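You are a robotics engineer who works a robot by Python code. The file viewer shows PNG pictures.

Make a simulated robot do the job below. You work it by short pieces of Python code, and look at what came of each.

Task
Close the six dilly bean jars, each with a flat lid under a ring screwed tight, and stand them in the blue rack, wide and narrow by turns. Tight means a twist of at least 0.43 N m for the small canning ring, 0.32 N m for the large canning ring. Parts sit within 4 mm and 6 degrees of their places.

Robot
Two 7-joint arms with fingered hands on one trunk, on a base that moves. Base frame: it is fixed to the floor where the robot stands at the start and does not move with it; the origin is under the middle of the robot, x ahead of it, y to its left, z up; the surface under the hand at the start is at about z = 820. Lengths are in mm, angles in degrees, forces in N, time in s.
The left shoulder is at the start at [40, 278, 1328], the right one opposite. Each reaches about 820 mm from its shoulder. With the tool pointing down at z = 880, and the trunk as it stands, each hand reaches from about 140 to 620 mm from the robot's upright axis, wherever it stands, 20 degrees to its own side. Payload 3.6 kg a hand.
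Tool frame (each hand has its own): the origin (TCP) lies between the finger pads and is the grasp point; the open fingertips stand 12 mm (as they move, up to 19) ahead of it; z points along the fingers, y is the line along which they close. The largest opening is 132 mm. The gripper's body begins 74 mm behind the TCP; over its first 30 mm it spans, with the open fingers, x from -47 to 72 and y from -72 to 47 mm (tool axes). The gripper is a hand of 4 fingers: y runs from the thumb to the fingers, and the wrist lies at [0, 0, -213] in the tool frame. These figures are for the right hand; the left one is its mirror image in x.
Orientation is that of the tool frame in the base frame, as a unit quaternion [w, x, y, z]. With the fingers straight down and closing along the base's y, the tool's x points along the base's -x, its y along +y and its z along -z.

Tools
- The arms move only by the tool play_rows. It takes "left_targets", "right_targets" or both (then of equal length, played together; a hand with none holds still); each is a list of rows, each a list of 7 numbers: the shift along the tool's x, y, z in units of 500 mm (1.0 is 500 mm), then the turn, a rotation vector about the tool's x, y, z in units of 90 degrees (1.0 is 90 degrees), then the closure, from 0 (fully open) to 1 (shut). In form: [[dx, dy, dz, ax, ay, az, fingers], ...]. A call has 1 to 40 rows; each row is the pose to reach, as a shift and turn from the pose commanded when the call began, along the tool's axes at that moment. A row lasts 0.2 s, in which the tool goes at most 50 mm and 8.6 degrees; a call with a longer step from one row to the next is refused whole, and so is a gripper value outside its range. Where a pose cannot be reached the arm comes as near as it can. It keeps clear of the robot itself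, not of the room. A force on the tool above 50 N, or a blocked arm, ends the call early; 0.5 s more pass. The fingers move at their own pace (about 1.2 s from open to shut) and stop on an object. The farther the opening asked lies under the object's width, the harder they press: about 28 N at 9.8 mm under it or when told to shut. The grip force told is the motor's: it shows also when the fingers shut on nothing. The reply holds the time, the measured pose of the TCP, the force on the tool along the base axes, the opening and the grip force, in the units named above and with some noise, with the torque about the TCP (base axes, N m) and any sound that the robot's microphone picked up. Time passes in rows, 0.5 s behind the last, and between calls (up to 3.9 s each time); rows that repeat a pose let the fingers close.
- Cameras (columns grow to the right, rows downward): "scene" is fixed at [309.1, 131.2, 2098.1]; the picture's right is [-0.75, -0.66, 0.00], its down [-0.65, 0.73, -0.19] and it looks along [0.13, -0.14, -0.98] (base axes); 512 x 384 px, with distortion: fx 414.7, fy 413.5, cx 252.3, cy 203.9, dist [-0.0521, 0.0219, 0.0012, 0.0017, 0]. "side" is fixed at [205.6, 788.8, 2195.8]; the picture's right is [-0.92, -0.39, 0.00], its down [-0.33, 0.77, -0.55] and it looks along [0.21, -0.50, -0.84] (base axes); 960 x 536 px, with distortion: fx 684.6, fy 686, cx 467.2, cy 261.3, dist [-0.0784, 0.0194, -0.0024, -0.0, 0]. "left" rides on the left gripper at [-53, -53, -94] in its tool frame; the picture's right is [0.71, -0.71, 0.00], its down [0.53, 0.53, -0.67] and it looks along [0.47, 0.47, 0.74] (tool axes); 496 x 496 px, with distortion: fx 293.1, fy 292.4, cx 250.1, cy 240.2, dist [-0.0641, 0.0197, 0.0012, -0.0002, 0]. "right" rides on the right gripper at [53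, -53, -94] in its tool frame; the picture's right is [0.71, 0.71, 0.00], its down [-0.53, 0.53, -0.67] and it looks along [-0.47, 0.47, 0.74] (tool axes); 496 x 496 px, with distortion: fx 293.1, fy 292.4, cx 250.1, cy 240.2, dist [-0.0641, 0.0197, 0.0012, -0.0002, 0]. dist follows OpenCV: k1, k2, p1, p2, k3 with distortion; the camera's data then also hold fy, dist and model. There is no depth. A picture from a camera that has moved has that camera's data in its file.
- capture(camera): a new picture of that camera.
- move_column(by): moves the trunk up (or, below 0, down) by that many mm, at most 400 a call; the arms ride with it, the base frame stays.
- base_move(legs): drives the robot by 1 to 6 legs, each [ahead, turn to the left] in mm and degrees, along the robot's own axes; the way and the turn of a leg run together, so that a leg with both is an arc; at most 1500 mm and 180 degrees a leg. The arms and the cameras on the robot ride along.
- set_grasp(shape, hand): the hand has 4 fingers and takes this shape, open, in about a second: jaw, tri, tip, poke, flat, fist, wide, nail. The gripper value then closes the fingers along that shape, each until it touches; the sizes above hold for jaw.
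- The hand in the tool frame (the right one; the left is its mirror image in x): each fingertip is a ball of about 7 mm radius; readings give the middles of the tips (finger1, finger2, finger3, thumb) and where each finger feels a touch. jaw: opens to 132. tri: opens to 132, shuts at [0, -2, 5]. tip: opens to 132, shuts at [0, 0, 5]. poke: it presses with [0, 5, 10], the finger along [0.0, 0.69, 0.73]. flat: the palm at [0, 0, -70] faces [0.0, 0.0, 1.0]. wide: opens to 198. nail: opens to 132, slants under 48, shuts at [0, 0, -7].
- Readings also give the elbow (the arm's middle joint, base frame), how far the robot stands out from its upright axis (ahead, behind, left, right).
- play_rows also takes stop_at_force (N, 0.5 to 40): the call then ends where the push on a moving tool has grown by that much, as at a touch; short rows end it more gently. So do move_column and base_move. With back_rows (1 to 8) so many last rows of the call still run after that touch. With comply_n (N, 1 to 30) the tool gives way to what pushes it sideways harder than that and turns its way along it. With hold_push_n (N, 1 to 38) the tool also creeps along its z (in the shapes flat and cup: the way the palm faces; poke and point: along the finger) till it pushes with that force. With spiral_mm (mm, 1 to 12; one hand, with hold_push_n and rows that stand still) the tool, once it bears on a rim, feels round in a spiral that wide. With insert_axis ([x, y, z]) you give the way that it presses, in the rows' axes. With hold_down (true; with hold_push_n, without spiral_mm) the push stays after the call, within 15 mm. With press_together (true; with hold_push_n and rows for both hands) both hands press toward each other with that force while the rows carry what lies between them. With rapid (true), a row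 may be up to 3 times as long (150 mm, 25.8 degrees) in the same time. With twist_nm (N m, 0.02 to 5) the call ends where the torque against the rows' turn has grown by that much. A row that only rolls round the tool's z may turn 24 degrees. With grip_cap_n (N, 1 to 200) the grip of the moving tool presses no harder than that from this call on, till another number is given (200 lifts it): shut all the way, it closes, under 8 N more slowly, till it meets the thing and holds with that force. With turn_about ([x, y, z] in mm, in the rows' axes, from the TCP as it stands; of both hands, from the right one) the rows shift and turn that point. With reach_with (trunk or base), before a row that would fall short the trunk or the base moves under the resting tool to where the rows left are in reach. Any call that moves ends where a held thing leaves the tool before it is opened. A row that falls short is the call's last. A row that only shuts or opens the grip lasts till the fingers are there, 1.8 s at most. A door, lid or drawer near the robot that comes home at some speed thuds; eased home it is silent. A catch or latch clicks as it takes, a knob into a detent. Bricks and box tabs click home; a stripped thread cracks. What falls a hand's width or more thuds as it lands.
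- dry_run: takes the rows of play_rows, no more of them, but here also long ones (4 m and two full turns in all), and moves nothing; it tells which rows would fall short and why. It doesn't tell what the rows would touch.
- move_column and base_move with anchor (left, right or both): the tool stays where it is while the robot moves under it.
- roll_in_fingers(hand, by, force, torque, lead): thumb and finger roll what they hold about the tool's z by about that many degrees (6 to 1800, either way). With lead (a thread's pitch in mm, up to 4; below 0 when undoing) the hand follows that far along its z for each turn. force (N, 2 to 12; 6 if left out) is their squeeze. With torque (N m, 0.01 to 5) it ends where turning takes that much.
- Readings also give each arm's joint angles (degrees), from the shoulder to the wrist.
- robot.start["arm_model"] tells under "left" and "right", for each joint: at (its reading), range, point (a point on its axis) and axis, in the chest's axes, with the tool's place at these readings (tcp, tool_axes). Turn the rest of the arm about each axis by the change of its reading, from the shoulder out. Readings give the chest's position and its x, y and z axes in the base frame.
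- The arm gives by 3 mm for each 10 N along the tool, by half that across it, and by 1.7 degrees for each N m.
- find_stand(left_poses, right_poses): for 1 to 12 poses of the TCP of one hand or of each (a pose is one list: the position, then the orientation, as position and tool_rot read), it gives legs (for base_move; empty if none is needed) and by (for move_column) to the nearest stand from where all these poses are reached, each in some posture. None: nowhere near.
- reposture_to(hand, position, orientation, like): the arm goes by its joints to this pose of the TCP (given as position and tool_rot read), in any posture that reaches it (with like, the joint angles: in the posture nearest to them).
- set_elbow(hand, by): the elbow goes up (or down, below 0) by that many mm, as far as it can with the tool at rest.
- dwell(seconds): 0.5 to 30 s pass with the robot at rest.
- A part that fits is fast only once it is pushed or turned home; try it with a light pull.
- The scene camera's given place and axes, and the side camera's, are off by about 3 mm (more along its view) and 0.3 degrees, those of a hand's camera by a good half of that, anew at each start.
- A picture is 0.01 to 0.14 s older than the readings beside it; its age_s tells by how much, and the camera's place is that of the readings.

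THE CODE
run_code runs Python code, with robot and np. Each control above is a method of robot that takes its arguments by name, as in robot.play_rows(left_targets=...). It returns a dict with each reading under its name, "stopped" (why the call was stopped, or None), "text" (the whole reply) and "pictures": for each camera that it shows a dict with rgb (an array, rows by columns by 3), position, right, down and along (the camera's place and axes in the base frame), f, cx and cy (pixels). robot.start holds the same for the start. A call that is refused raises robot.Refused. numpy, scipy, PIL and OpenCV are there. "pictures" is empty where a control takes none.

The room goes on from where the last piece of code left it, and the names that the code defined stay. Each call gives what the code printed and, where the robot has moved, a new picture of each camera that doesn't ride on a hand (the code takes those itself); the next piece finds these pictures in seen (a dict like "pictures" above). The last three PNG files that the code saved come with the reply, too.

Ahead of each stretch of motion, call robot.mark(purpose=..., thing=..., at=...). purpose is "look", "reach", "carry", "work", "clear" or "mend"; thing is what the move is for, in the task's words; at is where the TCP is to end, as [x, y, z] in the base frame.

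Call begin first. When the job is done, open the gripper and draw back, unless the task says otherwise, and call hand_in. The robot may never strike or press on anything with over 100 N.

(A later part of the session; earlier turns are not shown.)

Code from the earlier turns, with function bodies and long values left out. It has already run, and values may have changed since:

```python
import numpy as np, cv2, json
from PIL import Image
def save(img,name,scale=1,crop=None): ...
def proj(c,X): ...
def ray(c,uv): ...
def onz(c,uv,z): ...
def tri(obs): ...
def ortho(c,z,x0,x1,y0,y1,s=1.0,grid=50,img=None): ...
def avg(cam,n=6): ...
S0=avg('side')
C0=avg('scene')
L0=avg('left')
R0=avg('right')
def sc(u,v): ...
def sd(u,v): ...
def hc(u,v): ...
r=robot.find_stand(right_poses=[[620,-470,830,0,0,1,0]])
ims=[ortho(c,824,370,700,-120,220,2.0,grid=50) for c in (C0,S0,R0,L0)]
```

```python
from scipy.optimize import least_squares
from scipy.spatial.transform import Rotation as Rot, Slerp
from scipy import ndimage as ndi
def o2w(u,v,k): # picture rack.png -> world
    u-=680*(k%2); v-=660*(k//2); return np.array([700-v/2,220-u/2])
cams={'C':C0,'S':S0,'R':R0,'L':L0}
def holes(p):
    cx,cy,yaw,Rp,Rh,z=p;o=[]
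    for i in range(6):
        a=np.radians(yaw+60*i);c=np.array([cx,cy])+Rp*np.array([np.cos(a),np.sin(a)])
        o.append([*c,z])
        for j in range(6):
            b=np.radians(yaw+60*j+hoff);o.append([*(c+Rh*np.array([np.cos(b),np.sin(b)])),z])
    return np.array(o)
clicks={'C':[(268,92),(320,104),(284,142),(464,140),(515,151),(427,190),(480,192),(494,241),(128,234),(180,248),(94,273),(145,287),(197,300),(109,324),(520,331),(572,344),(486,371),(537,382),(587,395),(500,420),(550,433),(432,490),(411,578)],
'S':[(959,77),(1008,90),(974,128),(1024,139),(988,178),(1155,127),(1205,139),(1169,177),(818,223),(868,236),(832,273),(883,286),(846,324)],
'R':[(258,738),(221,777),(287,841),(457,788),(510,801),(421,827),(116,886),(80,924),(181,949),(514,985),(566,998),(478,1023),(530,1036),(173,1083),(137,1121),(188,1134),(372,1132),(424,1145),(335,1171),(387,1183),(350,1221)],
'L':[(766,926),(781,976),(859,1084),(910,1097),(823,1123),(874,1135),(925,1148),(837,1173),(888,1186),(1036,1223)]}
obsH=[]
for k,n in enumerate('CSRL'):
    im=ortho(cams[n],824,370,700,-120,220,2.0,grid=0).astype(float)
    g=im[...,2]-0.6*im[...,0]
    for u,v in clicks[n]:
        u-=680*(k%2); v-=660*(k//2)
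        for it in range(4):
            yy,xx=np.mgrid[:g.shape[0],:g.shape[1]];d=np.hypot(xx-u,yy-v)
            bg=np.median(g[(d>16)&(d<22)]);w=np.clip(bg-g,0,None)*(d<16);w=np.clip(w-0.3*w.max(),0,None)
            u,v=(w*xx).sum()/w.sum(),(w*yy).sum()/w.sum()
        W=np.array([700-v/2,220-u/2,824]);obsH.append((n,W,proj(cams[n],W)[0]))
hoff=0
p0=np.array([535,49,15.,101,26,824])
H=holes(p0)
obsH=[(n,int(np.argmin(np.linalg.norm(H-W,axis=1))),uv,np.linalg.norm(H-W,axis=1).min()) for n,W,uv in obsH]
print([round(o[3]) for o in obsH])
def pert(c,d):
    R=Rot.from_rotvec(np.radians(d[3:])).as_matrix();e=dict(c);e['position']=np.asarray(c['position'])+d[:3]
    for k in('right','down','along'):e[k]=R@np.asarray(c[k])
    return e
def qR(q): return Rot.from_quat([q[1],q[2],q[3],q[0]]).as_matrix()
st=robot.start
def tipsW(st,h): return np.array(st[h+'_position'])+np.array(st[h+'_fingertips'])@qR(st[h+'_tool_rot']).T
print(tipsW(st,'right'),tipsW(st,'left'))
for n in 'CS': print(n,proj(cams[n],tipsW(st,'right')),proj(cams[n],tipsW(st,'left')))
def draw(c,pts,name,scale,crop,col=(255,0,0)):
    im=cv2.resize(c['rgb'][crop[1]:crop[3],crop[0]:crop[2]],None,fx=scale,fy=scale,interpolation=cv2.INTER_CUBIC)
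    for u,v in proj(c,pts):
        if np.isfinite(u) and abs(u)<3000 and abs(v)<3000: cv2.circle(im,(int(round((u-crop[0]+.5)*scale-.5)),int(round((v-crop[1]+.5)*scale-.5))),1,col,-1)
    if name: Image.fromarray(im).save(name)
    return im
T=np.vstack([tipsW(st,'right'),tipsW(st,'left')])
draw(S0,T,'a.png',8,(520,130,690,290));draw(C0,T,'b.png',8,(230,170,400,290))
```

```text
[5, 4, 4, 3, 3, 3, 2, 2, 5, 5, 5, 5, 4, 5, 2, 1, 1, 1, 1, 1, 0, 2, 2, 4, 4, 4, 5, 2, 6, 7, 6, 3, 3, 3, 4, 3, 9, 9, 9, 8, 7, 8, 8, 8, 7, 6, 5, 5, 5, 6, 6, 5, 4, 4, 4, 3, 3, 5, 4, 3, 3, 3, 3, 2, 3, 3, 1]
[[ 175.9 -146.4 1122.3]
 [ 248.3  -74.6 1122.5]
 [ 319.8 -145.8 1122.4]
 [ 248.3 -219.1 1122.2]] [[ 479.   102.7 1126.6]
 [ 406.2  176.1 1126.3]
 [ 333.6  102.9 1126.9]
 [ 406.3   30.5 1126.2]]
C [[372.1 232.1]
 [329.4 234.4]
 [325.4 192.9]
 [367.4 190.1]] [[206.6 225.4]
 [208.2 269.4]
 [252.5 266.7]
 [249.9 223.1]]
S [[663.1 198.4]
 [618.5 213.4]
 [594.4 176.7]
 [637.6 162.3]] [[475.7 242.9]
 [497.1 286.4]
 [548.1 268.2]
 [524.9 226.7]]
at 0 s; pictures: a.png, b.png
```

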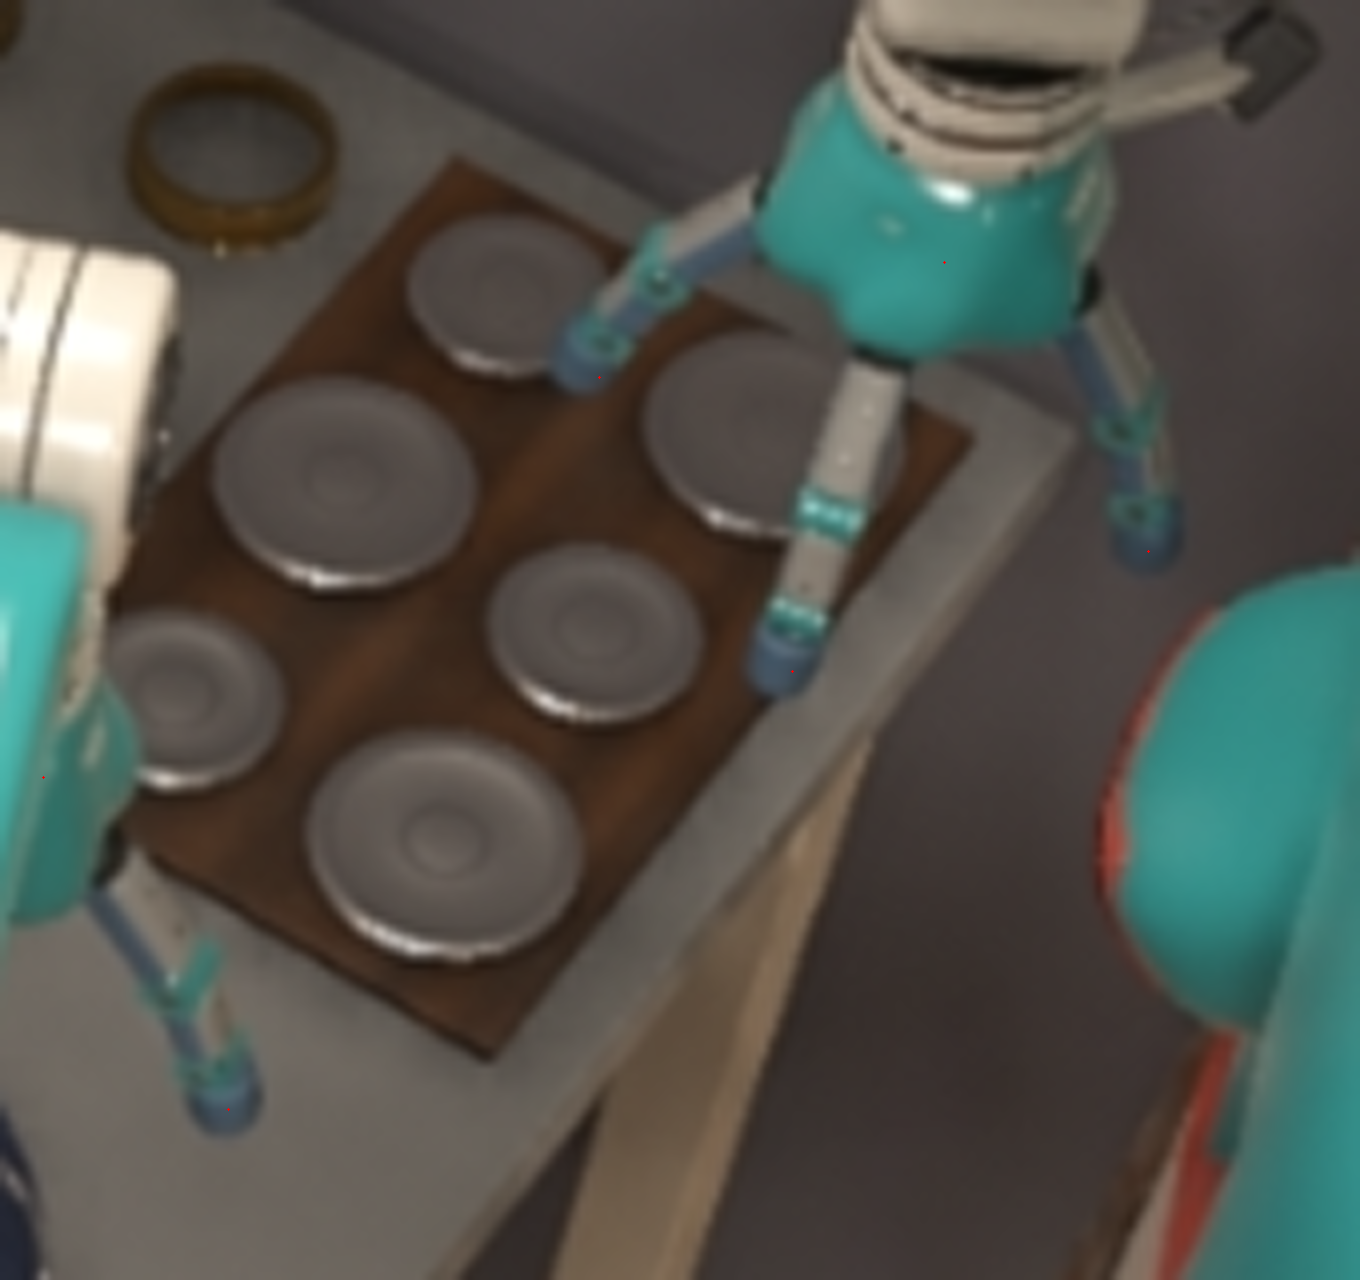

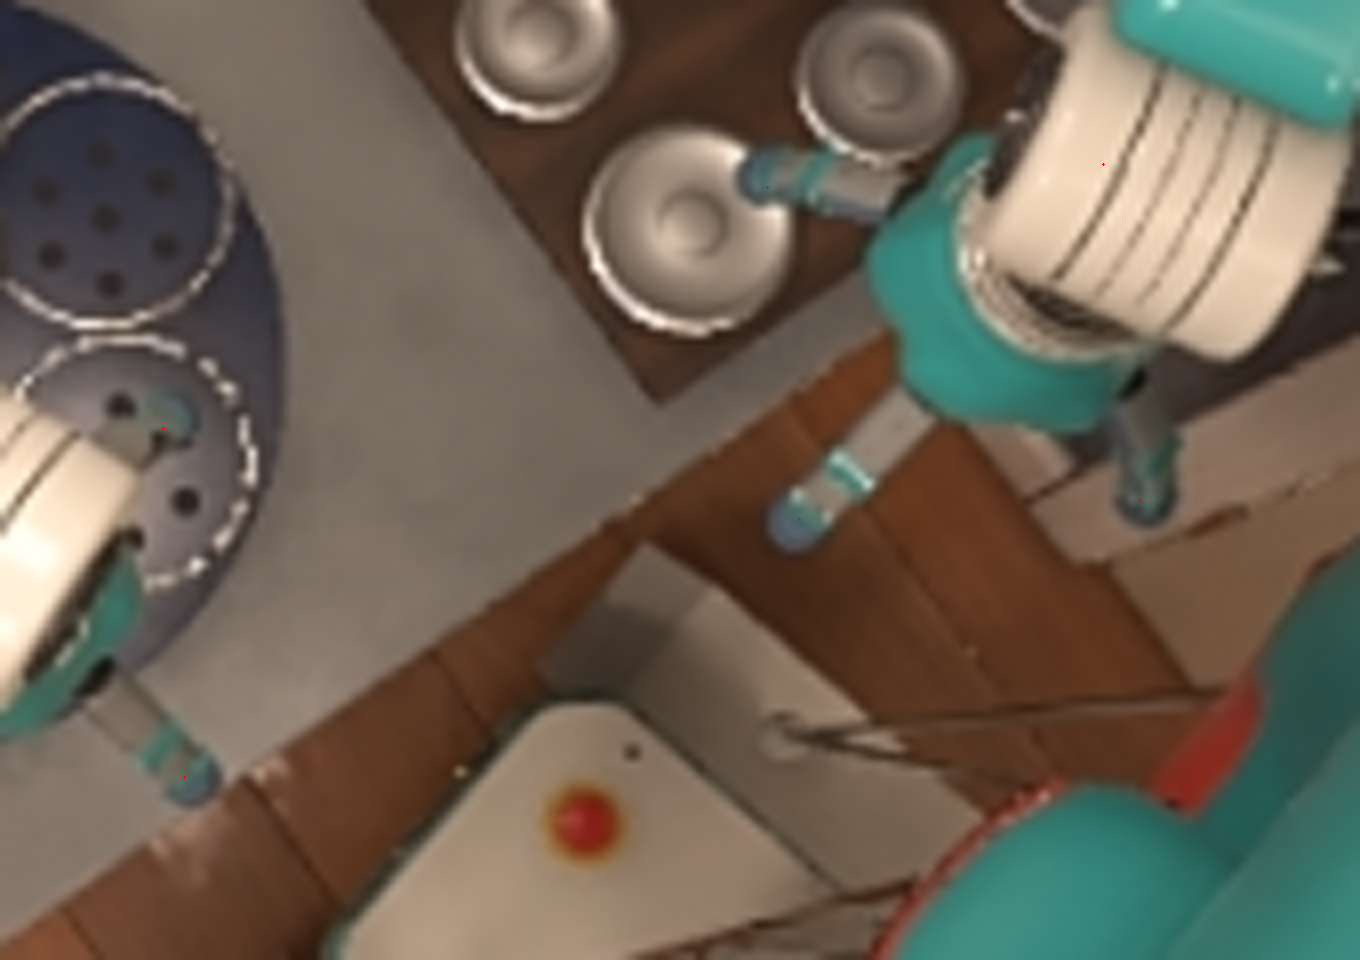

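```python
def px(u,v,x0,y0,s): return np.array([x0+(u+.5)/s-.5,y0+(v+.5)/s-.5])
TR=tipsW(st,'right');TL=tipsW(st,'left')
known=[('S',TR[0],px(1143,543,520,130,8)),('S',TR[1],px(779,668,520,130,8)),('S',TR[2],px(580,365,520,130,8)),('S',TL[2],px(224,1107,520,130,8)),
('C',TR[0],px(1143,503,230,170,8)),('C',TR[1],px(793,526,230,170,8)),('C',TR[2],px(762,176,230,170,8)),('C',TL[2],px(193,783,230,170,8))]
free={'shelfFL':[('C',sc(330,722)),('S',sd(409,806))],'shelfFR':[('C',sc(942,316)),('S',sd(829,374))],
'chartTL':[('C',sc(13,336)),('S',sd(157,370))],'chartBL':[('C',sc(342,690)),('S',sd(418,768))],
'tabBL':[('C',sc(67,722)),('S',sd(46,1087))],
'boardFL':[('C',px(660,405,230,170,8)),('S',px(490,1060,520,130,8)),('R',px(1378,632,0,0,6))],
'boardBL':[('C',sc(943,521)),('R',px(729,1060,0,0,6))],
'boardBR':[('C',sc(1241,322)),('S',px(457,154,520,130,8))],
'L1':[('C',px(692,224,230,170,8)),('S',px(446,838,520,130,8)),('R',px(1038,574,0,0,6))],
'S1':[('C',px(539,38,230,170,8)),('S',px(177,693,520,130,8)),('R',px(722,827,0,0,6))],
'S2':[('C',px(881,78,230,170,8)),('S',px(596,628,520,130,8)),('R',px(662,106,0,0,6))],
'estop':[('C',px(586,823,230,170,8)),('S',px(577,688,440,230,4)),('R',hc(587,62))],
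'strutFL':[('C',px(236,1492,230,0,5)),('S',px(499,870,440,230,4)),('R',hc(652,154)),('L',hc(683,322))],
}
fn=list(free);X0=np.array([tri([(cams[n],uv) for n,uv in free[k]])[0] for k in fn])
def res(x):
    d={n:x[6*i:6*i+6] for i,n in enumerate('CSRL')};cc={n:pert(cams[n],d[n]) for n in d}
    H=holes(x[24:30]);X=x[30:].reshape(-1,3);r=[]
    for n in 'CS': r+=list(d[n][:3]/3)+list(d[n][3:]/.3)
    for n in 'RL': r+=list(d[n][:3]/1.7)+list(d[n][3:]/.2)
    for n,i,uv,_ in obsH: r+=list((proj(cc[n],H[i])[0]-uv)/.3)
    for n,W,uv in known: r+=list((proj(cc[n],W)[0]-uv)/.5)
    for k,Xk in zip(fn,X):
        for n,uv in free[k]: r+=list((proj(cc[n],Xk)[0]-uv)/.5)
    return np.array(r)
s=least_squares(res,np.r_[np.zeros(24),p0,X0.ravel()],loss='soft_l1')
np.set_printoptions(precision=2)
print(s.x[:24].reshape(4,6),s.x[24:30],np.sqrt(np.mean(s.fun**2)))
dcam={n:s.x[6*i:6*i+6] for i,n in enumerate('CSRL')};rackp=s.x[24:30]
cc={n:pert(cams[n],dcam[n]) for n in dcam}
FP=dict(zip(fn,s.x[30:].reshape(-1,3)))
for k in FP:print(k,FP[k])
print(holes(rackp)[::7])
```

```text
[[ 1.13  0.06  2.99 -0.   -0.03 -0.19]
 [ 2.07 -1.07 -0.79  0.04  0.12 -0.16]
 [ 2.96  0.07  0.22  0.03  0.07 -0.14]
 [-4.25 -1.09 -1.07 -0.15 -0.47  0.09]] [533.6   49.49  15.92 100.59  25.88 831.18] 10.926357068187828
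shelfFL [ 646.41  228.16 1114.15]
shelfFR [ 536.08 -211.21 1122.04]
chartTL [ 794.51  171.9  1384.62]
chartBL [ 649.11  208.12 1127.93]
tabBL [903.71 397.24 815.88]
boardFL [ 299.64 -135.38  827.81]
boardBL [ 490.67 -183.11  830.05]
boardBR [ 418.04 -468.96  834.97]
L1 [ 335.09 -194.89  844.43]
S1 [ 428.17 -214.37  844.09]
S2 [ 316.51 -288.75  844.65]
estop [176.48 -50.99 250.59]
strutFL [183.41 106.1  258.8 ]
[[630.33  77.08 831.18]
 [558.08 147.05 831.18]
 [461.35 119.47 831.18]
 [436.88  21.9  831.18]
 [509.13 -48.07 831.18]
 [605.86 -20.48 831.18]]
at 0 s; pictures: none, as the robot has not moved
```

```python
def report():
    H=holes(rackp)
    for n in 'CSRL':
        e=np.array([proj(cc[n],H[i])[0]-uv for m,i,uv,_ in obsH if m==n]);print(n,np.abs(e).max(0),e.std(0))
    for n,W,uv in known: print(n,proj(cc[n],W)[0]-uv,end='; ')
    for k in fn: print(k,FP[k],[(n,proj(cc[n],FP[k])[0]-uv) for n,uv in free[k]])
report()
```

```text
C [0.13 0.2 ] [0.07 0.08]
S [0.65 0.6 ] [0.2  0.18]
R [0.95 0.3 ] [0.22 0.12]
L [2.04 9.  ] [0.64 2.71]
S [-0.63  0.21]; S [ 0.37 -0.36]; S [1.08 0.83]; S [-0.58 -0.31]; C [-0.37 -0.17]; C [ 0.82 -0.57]; C [0.57 1.81]; C [-0.7 -0.2]; shelfFL [ 646.41  228.16 1114.15] [('C', array([-0.22, -0.16])), ('S', array([0.19, 0.08]))]
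shelfFR [ 536.08 -211.21 1122.04] [('C', array([0.26, 0.17])), ('S', array([-0.26, -0.08]))]
chartTL [ 794.51  171.9  1384.62] [('C', array([0.04, 0.04])), ('S', array([-0.04, -0.03]))]
chartBL [ 649.11  208.12 1127.93] [('C', array([0.07, 0.05])), ('S', array([-0.06, -0.03]))]
tabBL [903.71 397.24 815.88] [('C', array([0.44, 0.32])), ('S', array([-0.32, -0.15]))]
boardFL [ 299.64 -135.38  827.81] [('C', array([-0.18,  0.03])), ('S', array([-0.03, -0.13])), ('R', array([ 0.05, -0.06]))]
boardBL [ 490.67 -183.11  830.05] [('C', array([ 0.06, -0.22])), ('R', array([0.09, 0.01]))]
boardBR [ 418.04 -468.96  834.97] [('C', array([0.06, 0.04])), ('S', array([-0.06, -0.01]))]
L1 [ 335.09 -194.89  844.43] [('C', array([0.12, 0.16])), ('S', array([-0.06,  0.03])), ('R', array([-0.06,  0.02]))]
S1 [ 428.17 -214.37  844.09] [('C', array([ 0.36, -0.33])), ('S', array([-0.03,  0.2 ])), ('R', array([0.04, 0.08]))]
S2 [ 316.51 -288.75  844.65] [('C', array([0.24, 0.29])), ('S', array([-0.1 ,  0.12])), ('R', array([-0.11,  0.04]))]
estop [176.48 -50.99 250.59] [('C', array([-0.25, -0.27])), ('S', array([-0.05, -0.03])), ('R', array([ 0.22, -0.13]))]
strutFL [183.41 106.1  258.8 ] [('C', array([1.4, 0.4])), ('S', array([ 0.91, -0.09])), ('R', array([0.1 , 0.29])), ('L', array([-40.08, -72.76]))]
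at 0 s; pictures: none, as the robot has not moved
```

```python
free['strutFL']=free['strutFL'][:3]
H=holes(rackp)
obsH=[o for o in obsH if np.abs(proj(cc[o[0]],H[o[1]])[0]-o[2]).max()<3]
def res2(x):
    X=dict(zip(fn,x[30:].reshape(-1,3)))
    return np.r_[res(x),(X['boardFL'][2]-X['boardBL'][2])/1,(X['boardFL'][2]-X['boardBR'][2])/1,(X['shelfFL'][2]-X['shelfFR'][2])/5,(X['L1'][2]-X['S1'][2])/1,(X['S2'][2]-X['S1'][2])/.3]
s=least_squares(res2,s.x,loss='soft_l1')
print(s.x[:24].reshape(4,6),s.x[24:30],np.sqrt(np.mean(s.fun**2)))
dcam={n:s.x[6*i:6*i+6] for i,n in enumerate('CSRL')};rackp=s.x[24:30]
cc={n:pert(cams[n],dcam[n]) for n in dcam}
FP=dict(zip(fn,s.x[30:].reshape(-1,3)));report()
print(holes(rackp)[::7])
C1,S1,R1,L1=[cc[n] for n in 'CSRL']
# jars: top views at several heights
def circ(x,y,z,r,n=48):
    a=np.linspace(0,2*np.pi,n,endpoint=False);return np.stack([x+r*np.cos(a),y+r*np.sin(a),np.full(n,z)],1)
a=ortho(C1,945,420,850,180,520,2.2);b=ortho(S1,945,420,850,180,520,2.2)
save(np.hstack([a,b]),'a.png')
a=ortho(C1,844,230,680,-530,-130,1.8);b=ortho(S1,844,230,680,-530,-130,1.8)
save(np.hstack([a,b]),'b.png')
```

```text
[[ 0.42  0.46  2.91 -0.03 -0.06 -0.15]
 [ 1.27 -3.18 -0.27  0.13  0.1  -0.14]
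 [ 2.48  0.22 -0.44 -0.02  0.   -0.13]
 [-0.61 -1.62  0.03 -0.13  0.06  0.05]] [533.68  49.4   15.96 100.64  25.91 830.55] 0.5874499455281564
C [0.12 0.19] [0.07 0.08]
S [0.64 0.59] [0.19 0.18]
R [0.93 0.33] [0.22 0.12]
L [0.17 0.2 ] [0.06 0.11]
S [-0.58  0.09]; S [ 0.36 -0.43]; S [1.08 0.7 ]; S [-0.68 -0.28]; C [-0.42 -0.13]; C [ 0.77 -0.56]; C [0.54 1.83]; C [-0.78 -0.25]; shelfFL [ 645.59  228.53 1115.79] [('C', array([-0.33, -0.06])), ('S', array([ 0.23, -0.02]))]
shelfFR [ 536.57 -212.53 1119.64] [('C', array([0.43, 0.06])), ('S', array([-0.34,  0.07]))]
chartTL [ 793.31  172.25 1385.86] [('C', array([0.06, 0.06])), ('S', array([-0.07, -0.04]))]
chartBL [ 648.61  208.25 1128.64] [('C', array([0.06, 0.05])), ('S', array([-0.06, -0.03]))]
tabBL [903.56 397.47 816.17] [('C', array([0.38, 0.29])), ('S', array([-0.29, -0.14]))]
boardFL [ 299.57 -135.6   827.82] [('C', array([-0.14,  0.07])), ('S', array([ 0.13, -0.37])), ('R', array([0.07, 0.05]))]
boardBL [ 491.76 -183.32  828.01] [('C', array([-0.18, -0.25])), ('R', array([ 0.11, -0.12]))]
boardBR [ 419.05 -473.35  827.93] [('C', array([ 0.21, -0.14])), ('S', array([-0.12,  0.22]))]
L1 [ 335.3  -195.12  843.27] [('C', array([0.05, 0.22])), ('S', array([-0.07,  0.01])), ('R', array([-0.07, -0.01]))]
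S1 [ 428.42 -214.56  843.24] [('C', array([ 0.32, -0.29])), ('S', array([-0.05,  0.11])), ('R', array([0.06, 0.07]))]
S2 [ 316.8  -289.19  843.24] [('C', array([0.17, 0.34])), ('S', array([-0.12,  0.06])), ('R', array([-0.09,  0.02]))]
estop [176.93 -51.42 246.98] [('C', array([-0.38, -0.24])), ('S', array([-0.09, -0.07])), ('R', array([ 0.27, -0.19]))]
strutFL [185.43 106.17 251.78] [('C', array([0.9 , 0.18])), ('S', array([0.16, 0.15])), ('R', array([-0.48,  0.39]))]
[[630.45  77.08 830.55]
 [558.1  147.03 830.55]
 [461.34 119.36 830.55]
 [436.92  21.72 830.55]
 [509.27 -48.24 830.55]
 [606.03 -20.56 830.55]]
at 0 s; pictures: a.png, b.png
```

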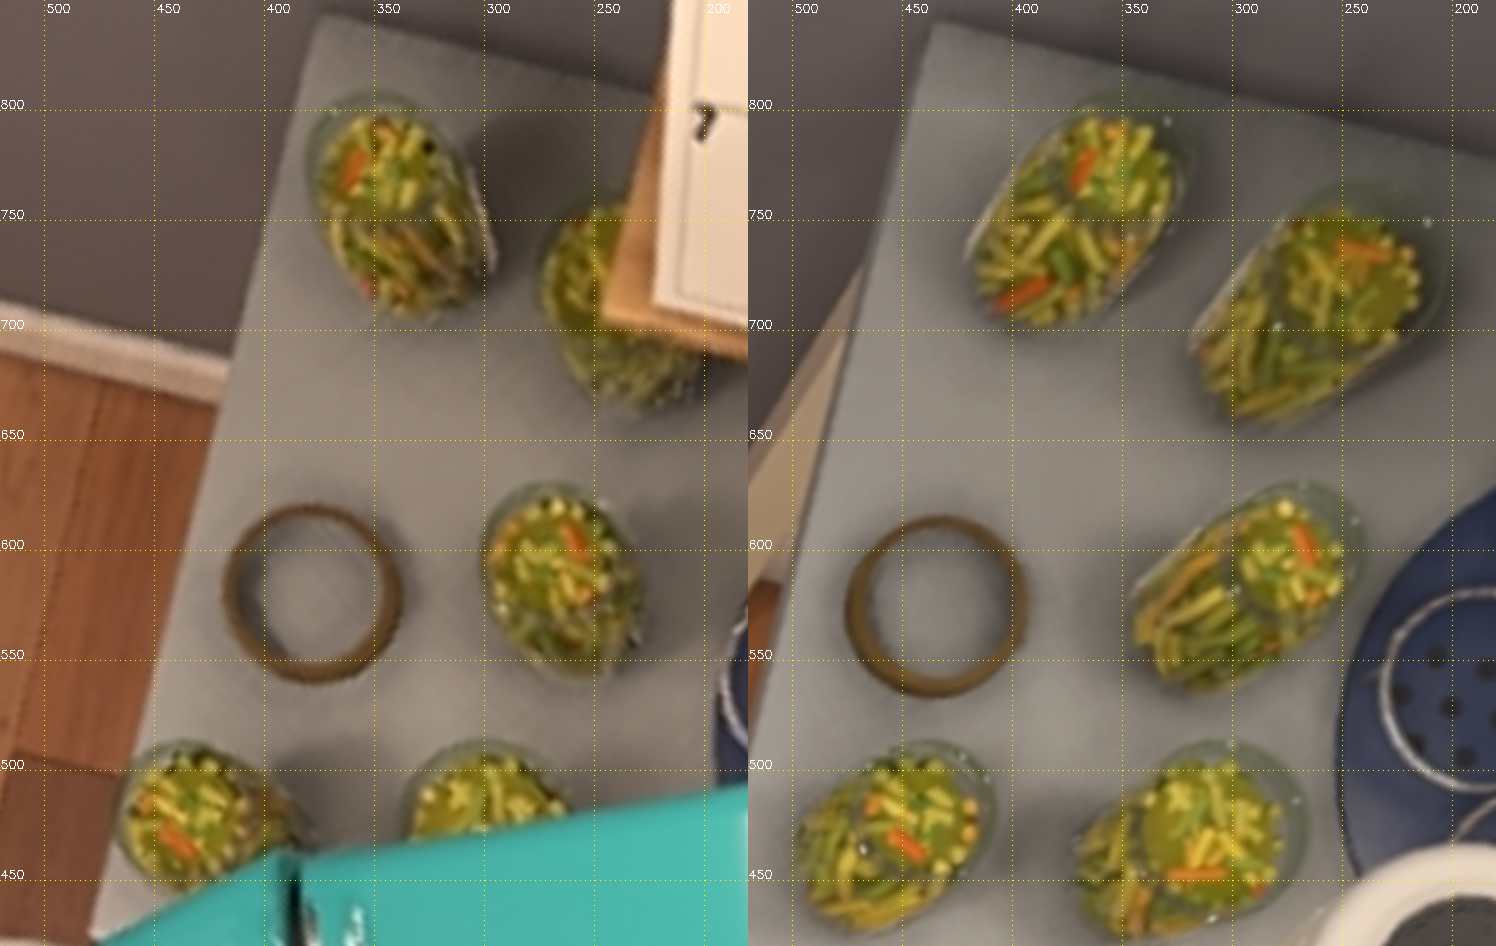

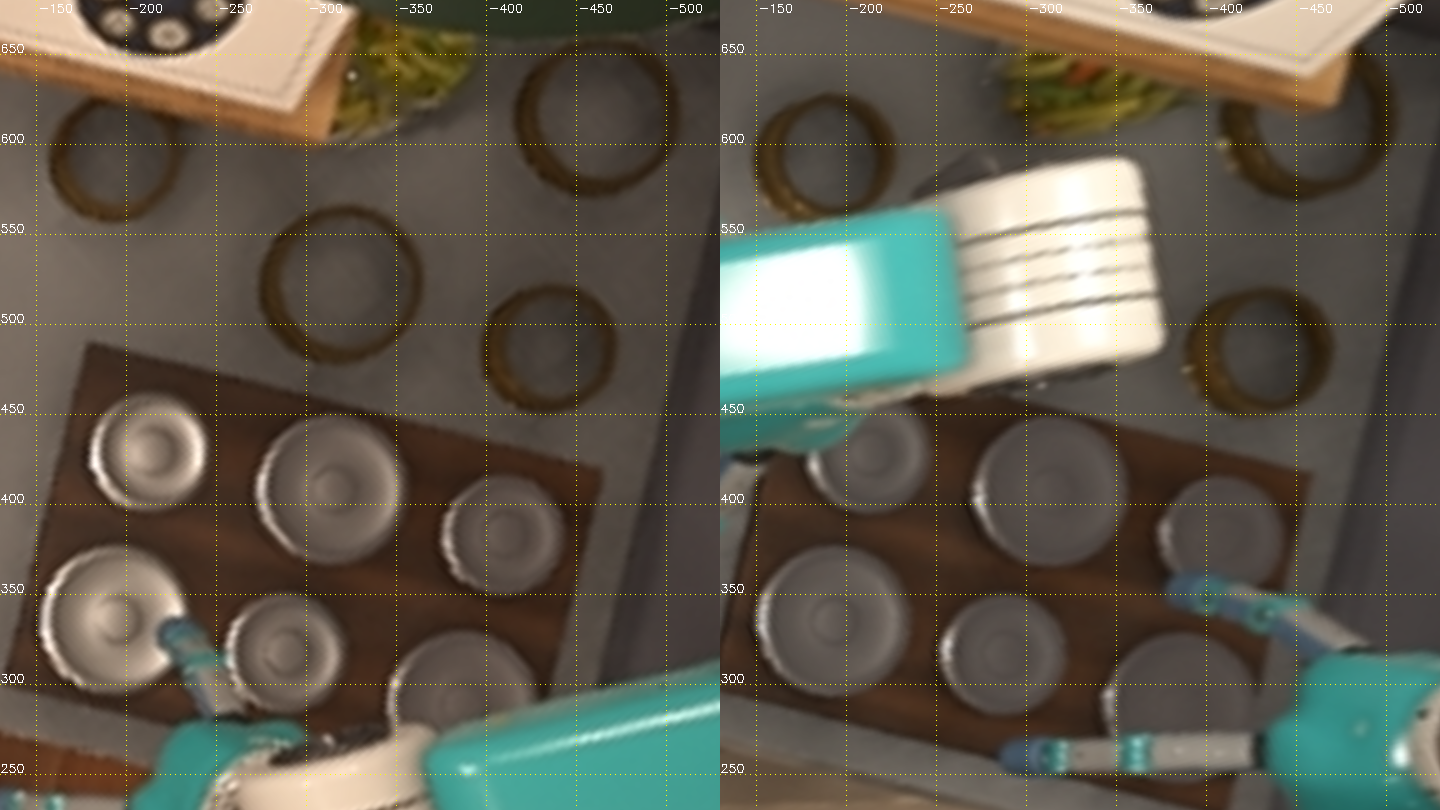

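```python
TH=np.radians(-14.05);Nn=np.array([np.cos(TH),np.sin(TH),0]);Tt=np.array([-np.sin(TH),np.cos(TH),0]);Zz=np.array([0,0,1.])
RT=np.stack([Nn,Tt,Zz],1)
def toT(p): return np.asarray(p,float)@RT
def toB(p): return np.asarray(p,float)@RT.T
np.set_printoptions(precision=1)
for k in FP: print(k,toT(FP[k]))
print('rack',toT(holes(rackp)[::7]))
def s2(u,v): return px(u,v,440,230,4)
def s1(u,v): return px(u,v,480,0,4)
def c5(u,v): return px(u,v,230,0,5)
print('wall foot (side)',toT(onz(S1,[s2(500,305),s2(560,345)],0)),'door foot',toT(onz(S1,[s2(1200,720),s2(1590,965)],0)))
print('wall foot (scene)',toT(onz(C1,[c5(590,1112),c5(668,1200),c5(760,1275)],0)))
print('table corners',toT(onz(S1,[sd(548,1492),sd(1275,552),sd(46,1087),sd(822,313)],820)))
print('wall corner',toT(tri([(C1,c5(412,272)),(S1,s1(102,392))])[0]))
print('back wall foot',toT(onz(C1,[sc(5,1065),sc(185,950)],0)))
def plane(c,a,b):
    d=ray(c,[a,b]);n=np.cross(d[0],d[1]);return n/np.linalg.norm(n)
A=FP['strutFL']
for nm,pl in {'s1':[plane(C1,c5(236,1492),c5(570,1405)),plane(R1,hc(652,154),hc(992,188)),plane(S1,s2(499,870),s2(640,632))],
 's1b':[plane(C1,c5(236,1492),c5(570,1405)),plane(R1,hc(652,154),hc(992,188)),plane(S1,s2(499,870),s2(718,642))],
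 's2':[plane(C1,c5(236,1492),c5(395,1725)),plane(R1,hc(652,154),hc(810,255)),plane(S1,s2(499,870),s2(718,642))],
 's2b':[plane(C1,c5(236,1492),c5(395,1725)),plane(R1,hc(652,154),hc(810,255)),plane(S1,s2(499,870),s2(640,632))]}.items():
    u,sv,vt=np.linalg.svd(np.array(pl));d=vt[-1]/vt[-1][2];print(nm,np.round(sv[-1],4),A+d*(720-A[2]),A+d*(820-A[2]),A+d*(1000-A[2]))
print('track corner',onz(S1,[s2(350,1042),s2(395,915)],150),onz(C1,[c5(107,1530),c5(402,1190)],150))
# chest: overlay of guessed boxes
def box(x0,x1,y0,y1,z0,z1,n=25):
    o=[]
    for t in np.linspace(0,1,n):
        for a in (0,1):
            for b in (0,1):
                o+=[[x0+t*(x1-x0),(y0,y1)[a],(z0,z1)[b]],[(x0,x1)[a],y0+t*(y1-y0),(z0,z1)[b]],[(x0,x1)[a],(y0,y1)[b],z0+t*(z1-z0)]]
    return np.array(o)
Bx=box(-130,130,-210,210,1000,1420)
draw(S1,Bx,'a.png',2,(400,0,960,536));draw(C1,Bx,'b.png',3,(200,100,512,384));draw(L1,Bx,'c.png',2,(0,0,496,496))
```

```text
shelfFL [ 570.8  378.4 1115.8]
shelfFR [ 572.1  -75.9 1119.6]
chartTL [ 727.8  359.7 1385.9]
chartBL [ 578.6  359.5 1128.6]
tabBL [780.  604.9 816.2]
boardFL [323.5 -58.8 827.8]
boardBL [521.6 -58.5 828. ]
boardBR [ 521.4 -357.5  827.9]
L1 [ 372.6 -107.9  843.3]
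S1 [ 467.7 -104.1  843.2]
S2 [ 377.5 -203.6  843.2]
estop [184.1  -6.9 247. ]
strutFL [154.1 148.  251.8]
rack [[592.9 227.8 830.6]
 [505.7 278.1 830.6]
 [418.6 227.8 830.6]
 [418.6 127.1 830.6]
 [505.7  76.8 830.6]
 [592.9 127.2 830.6]]
wall foot (side) [[ 459.3 -385.2    0. ]
 [ 392.9 -382.8    0. ]] door foot [[-239.4 -401.8    0. ]
 [-596.4 -398.9    0. ]]
wall foot (scene) [[ 248.5 -374.7    0. ]
 [ 130.8 -385.9    0. ]
 [  16.9 -416.8    0. ]]
table corners [[ 298.   607.6  820. ]
 [ 298.2 -385.5  820. ]
 [ 777.1  605.4  820. ]
 [ 778.6 -384.6  820. ]]
wall corner [ 779.7 -390.6  839.4]
back wall foot [[ 772.7 1142.1    0. ]
 [ 767.2  879.8    0. ]]
s1 0.0059 [144.8  10.8 720. ] [136.2  -9.6 820. ] [ 120.6  -46.3 1000. ]
s1b 0.0905 [122.5  26.3 720. ] [109.    9.2 820. ] [  84.8  -21.5 1000. ]
s2 0.0039 [134.3 133.6 720. ] [123.4 139.4 820. ] [ 103.8  149.9 1000. ]
s2b 0.037 [152.4 122.1 720. ] [145.4 125.5 820. ] [ 132.7  131.6 1000. ]
track corner [[244.6 236.4 150. ]
 [246.4 133.7 150. ]] [[ 248.4  211.2  150. ]
 [ 247.8 -208.3  150. ]]
at 0 s; pictures: a.png, b.png, c.png
```

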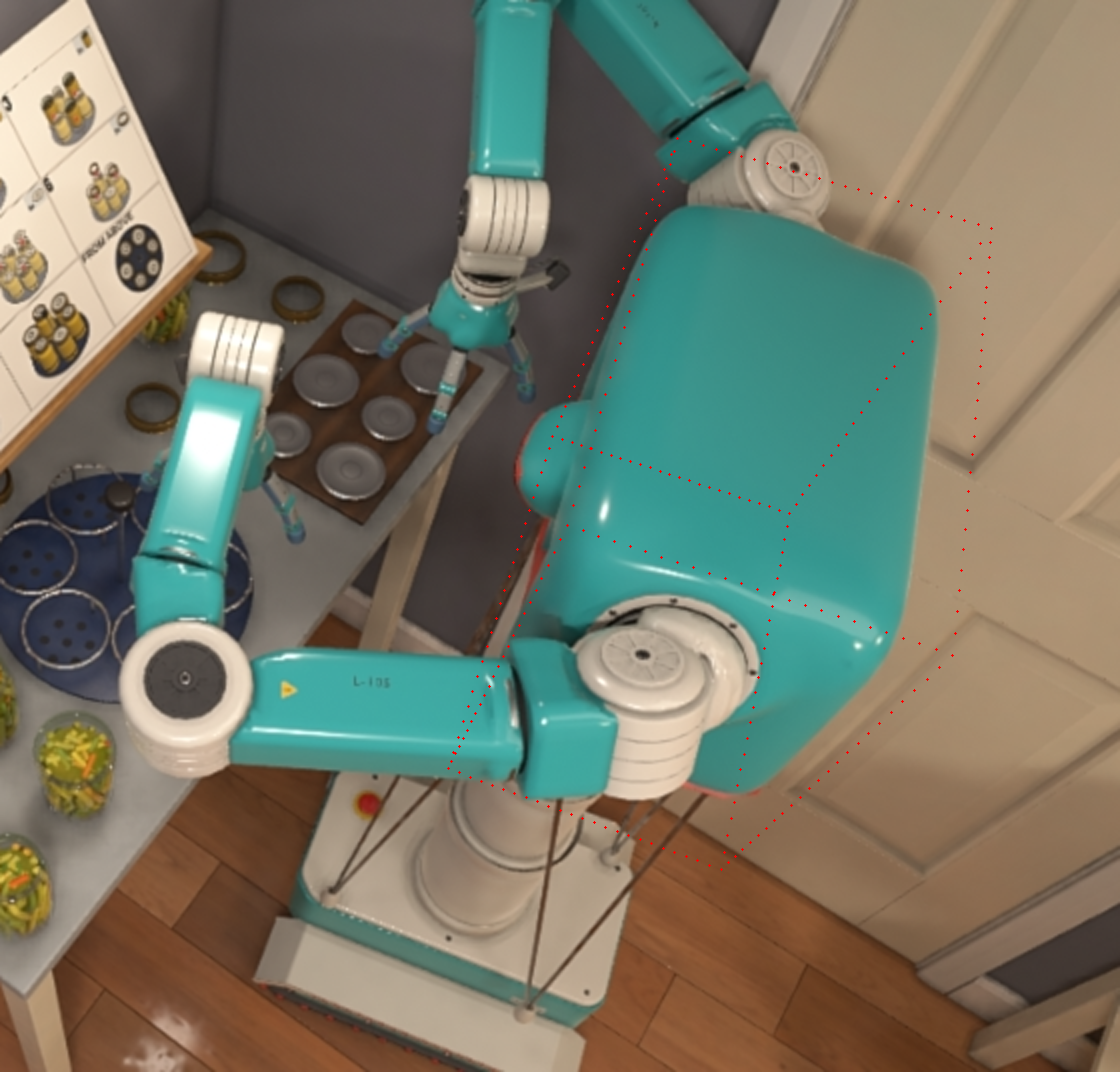

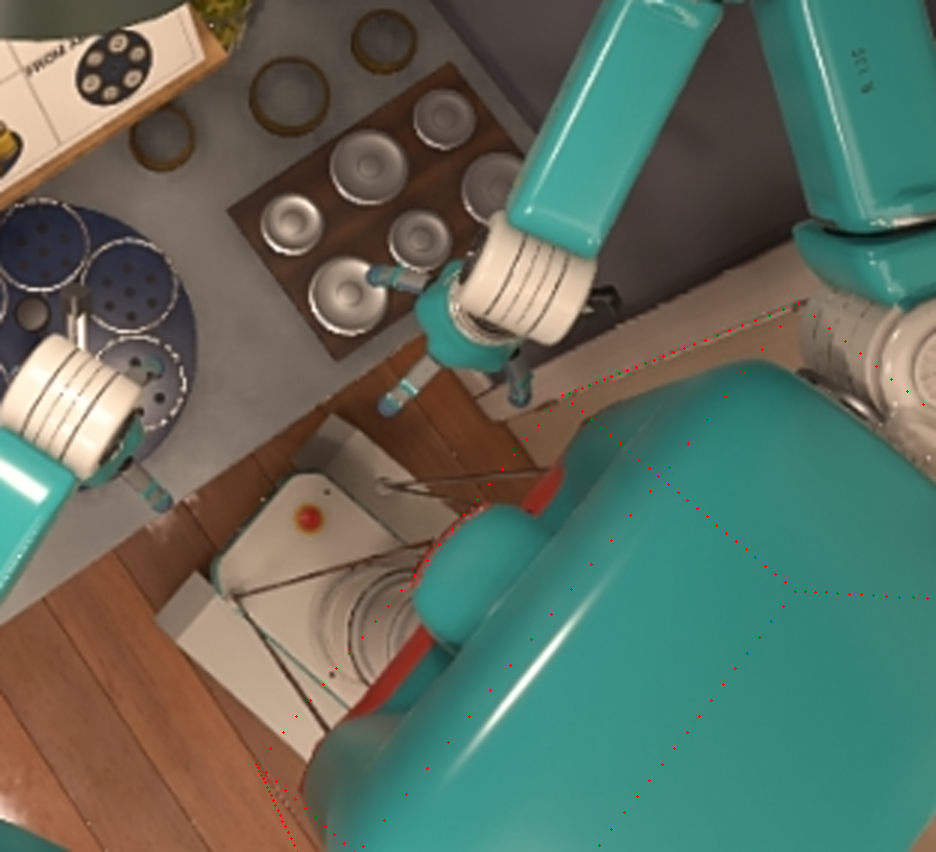

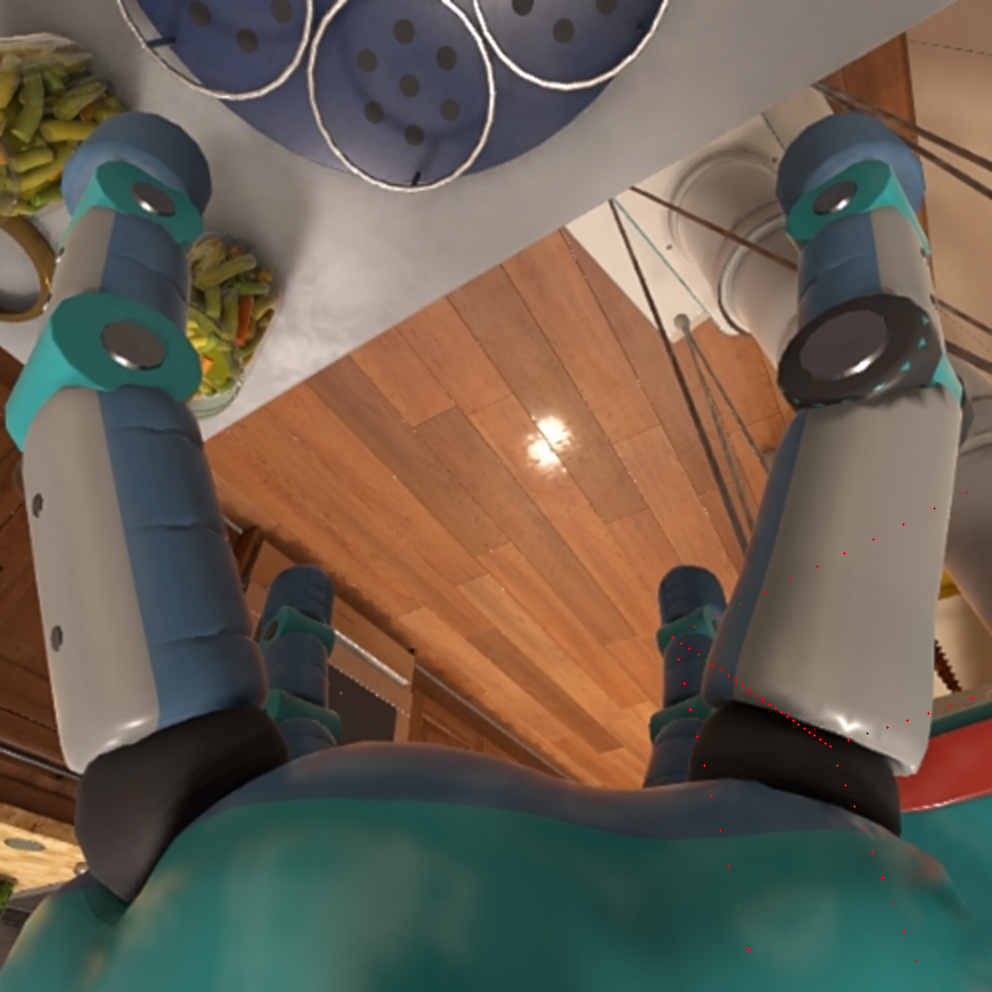

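```python
AM=robot.start['arm_model']
def rotm(a,th):
    a=np.asarray(a,float);a=a/np.linalg.norm(a);K=np.array([[0,-a[2],a[1]],[a[2],0,-a[0]],[-a[1],a[0],0]])
    return np.eye(3)+np.sin(th)*K+(1-np.cos(th))*K@K
def Rz(d): return rotm([0,0,1],np.radians(d))
MD={h:dict(at=np.array(AM[h]['at']),rng=np.array(AM[h]['range']),pt=np.array(AM[h]['point']),ax=np.array(AM[h]['axis']),tcp=np.array(AM[h]['tcp']),R=np.array(AM[h]['tool_axes']).T) for h in AM}
for h in MD:
    u,_,vt=np.linalg.svd(MD[h]['R']);MD[h]['R']=u@vt
def fk(h,q):
    m=MD[h];R=np.eye(3);t=np.zeros(3);P=[];A=[]
    for i in range(7):
        p=R@m['pt'][i]+t;a=R@m['ax'][i];P.append(p);A.append(a/np.linalg.norm(a))
        Ri=rotm(a,np.radians(q[i]-m['at'][i]));R=Ri@R;t=Ri@(t-p)+p
    return R@m['tcp']+t,R@m['R'],np.array(P),np.array(A)
for h in MD:
    p,R,Pj,A=fk(h,MD[h]['at']);print(h,np.linalg.norm(Pj[3]-Pj[1]),np.linalg.norm(Pj[5]-Pj[3]),np.linalg.norm(p-Pj[5]))
    p,R,Pj,A=fk(h,np.zeros(7));print(p,R.T,Pj,A,sep='\n')
def swivel(h,Pj):
    S,E,W=Pj[1],Pj[3],Pj[5];u=(W-S)/np.linalg.norm(W-S);d=np.array([0,0,-1.]);d=d-u*(d@u);d/=np.linalg.norm(d)
    o=np.cross(u,d)*(1 if h=='left' else -1);e=E-S
    return np.degrees(np.arctan2(e@o,e@d))   # 0 elbow down, 90 elbow out
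for h in MD: print(h,swivel(h,fk(h,MD[h]['at'])[2]))
print(onz(C1,[c5(1078,250),c5(1362,220)],1463+50),onz(S1,[s2(80,440),s2(345,440)],1305+55))
```

```text
left 313.35992085778935 289.4679947766246 212.90115077190165
[  19.5  282.5 -811.4]
[[-0.  1. -0.]
 [ 1.  0.  0.]
 [ 0. -0. -1.]]
[[  18.9  214.6    1.5]
 [  18.9  282.6    1.5]
 [  19.   282.7  -92.1]
 [  48.3  282.6 -310.4]
 [  19.2  282.6 -402.6]
 [  19.4  282.6 -598.5]
 [  19.4  282.6 -653.5]]
[[ 0.  -1.  -0.3]
 [ 1.   0.   0. ]
 [-0.  -0.   1. ]
 [ 0.  -1.  -0. ]
 [-0.   0.   1. ]
 [ 0.  -1.   0. ]
 [-0.   0.   1. ]]
right 313.39958519436493 289.4899134685007 212.9008689507866
[  19.7 -282.4 -811.4]
[[-0.  1.  0.]
 [ 1.  0.  0.]
 [ 0.  0. -1.]]
[[  18.9 -214.6    1.5]
 [  19.  -282.6    1.6]
 [  19.  -282.5  -92.1]
 [  48.4 -282.5 -310.5]
 [  19.3 -282.5 -402.7]
 [  19.6 -282.5 -598.5]
 [  19.6 -282.5 -653.5]]
[[-0.  -1.   0.3]
 [-1.   0.  -0. ]
 [ 0.   0.  -1. ]
 [ 0.  -1.  -0. ]
 [ 0.   0.  -1. ]
 [ 0.  -1.  -0. ]
 [ 0.   0.  -1. ]]
left 82.55735915212979
right 116.44739059803064
[[ 322.  -342.  1513. ]
 [ 260.3 -412.7 1513. ]] [[ 376.9  407.  1360. ]
 [ 294.   372.2 1360. ]]
at 0 s; pictures: none, as the robot has not moved
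```

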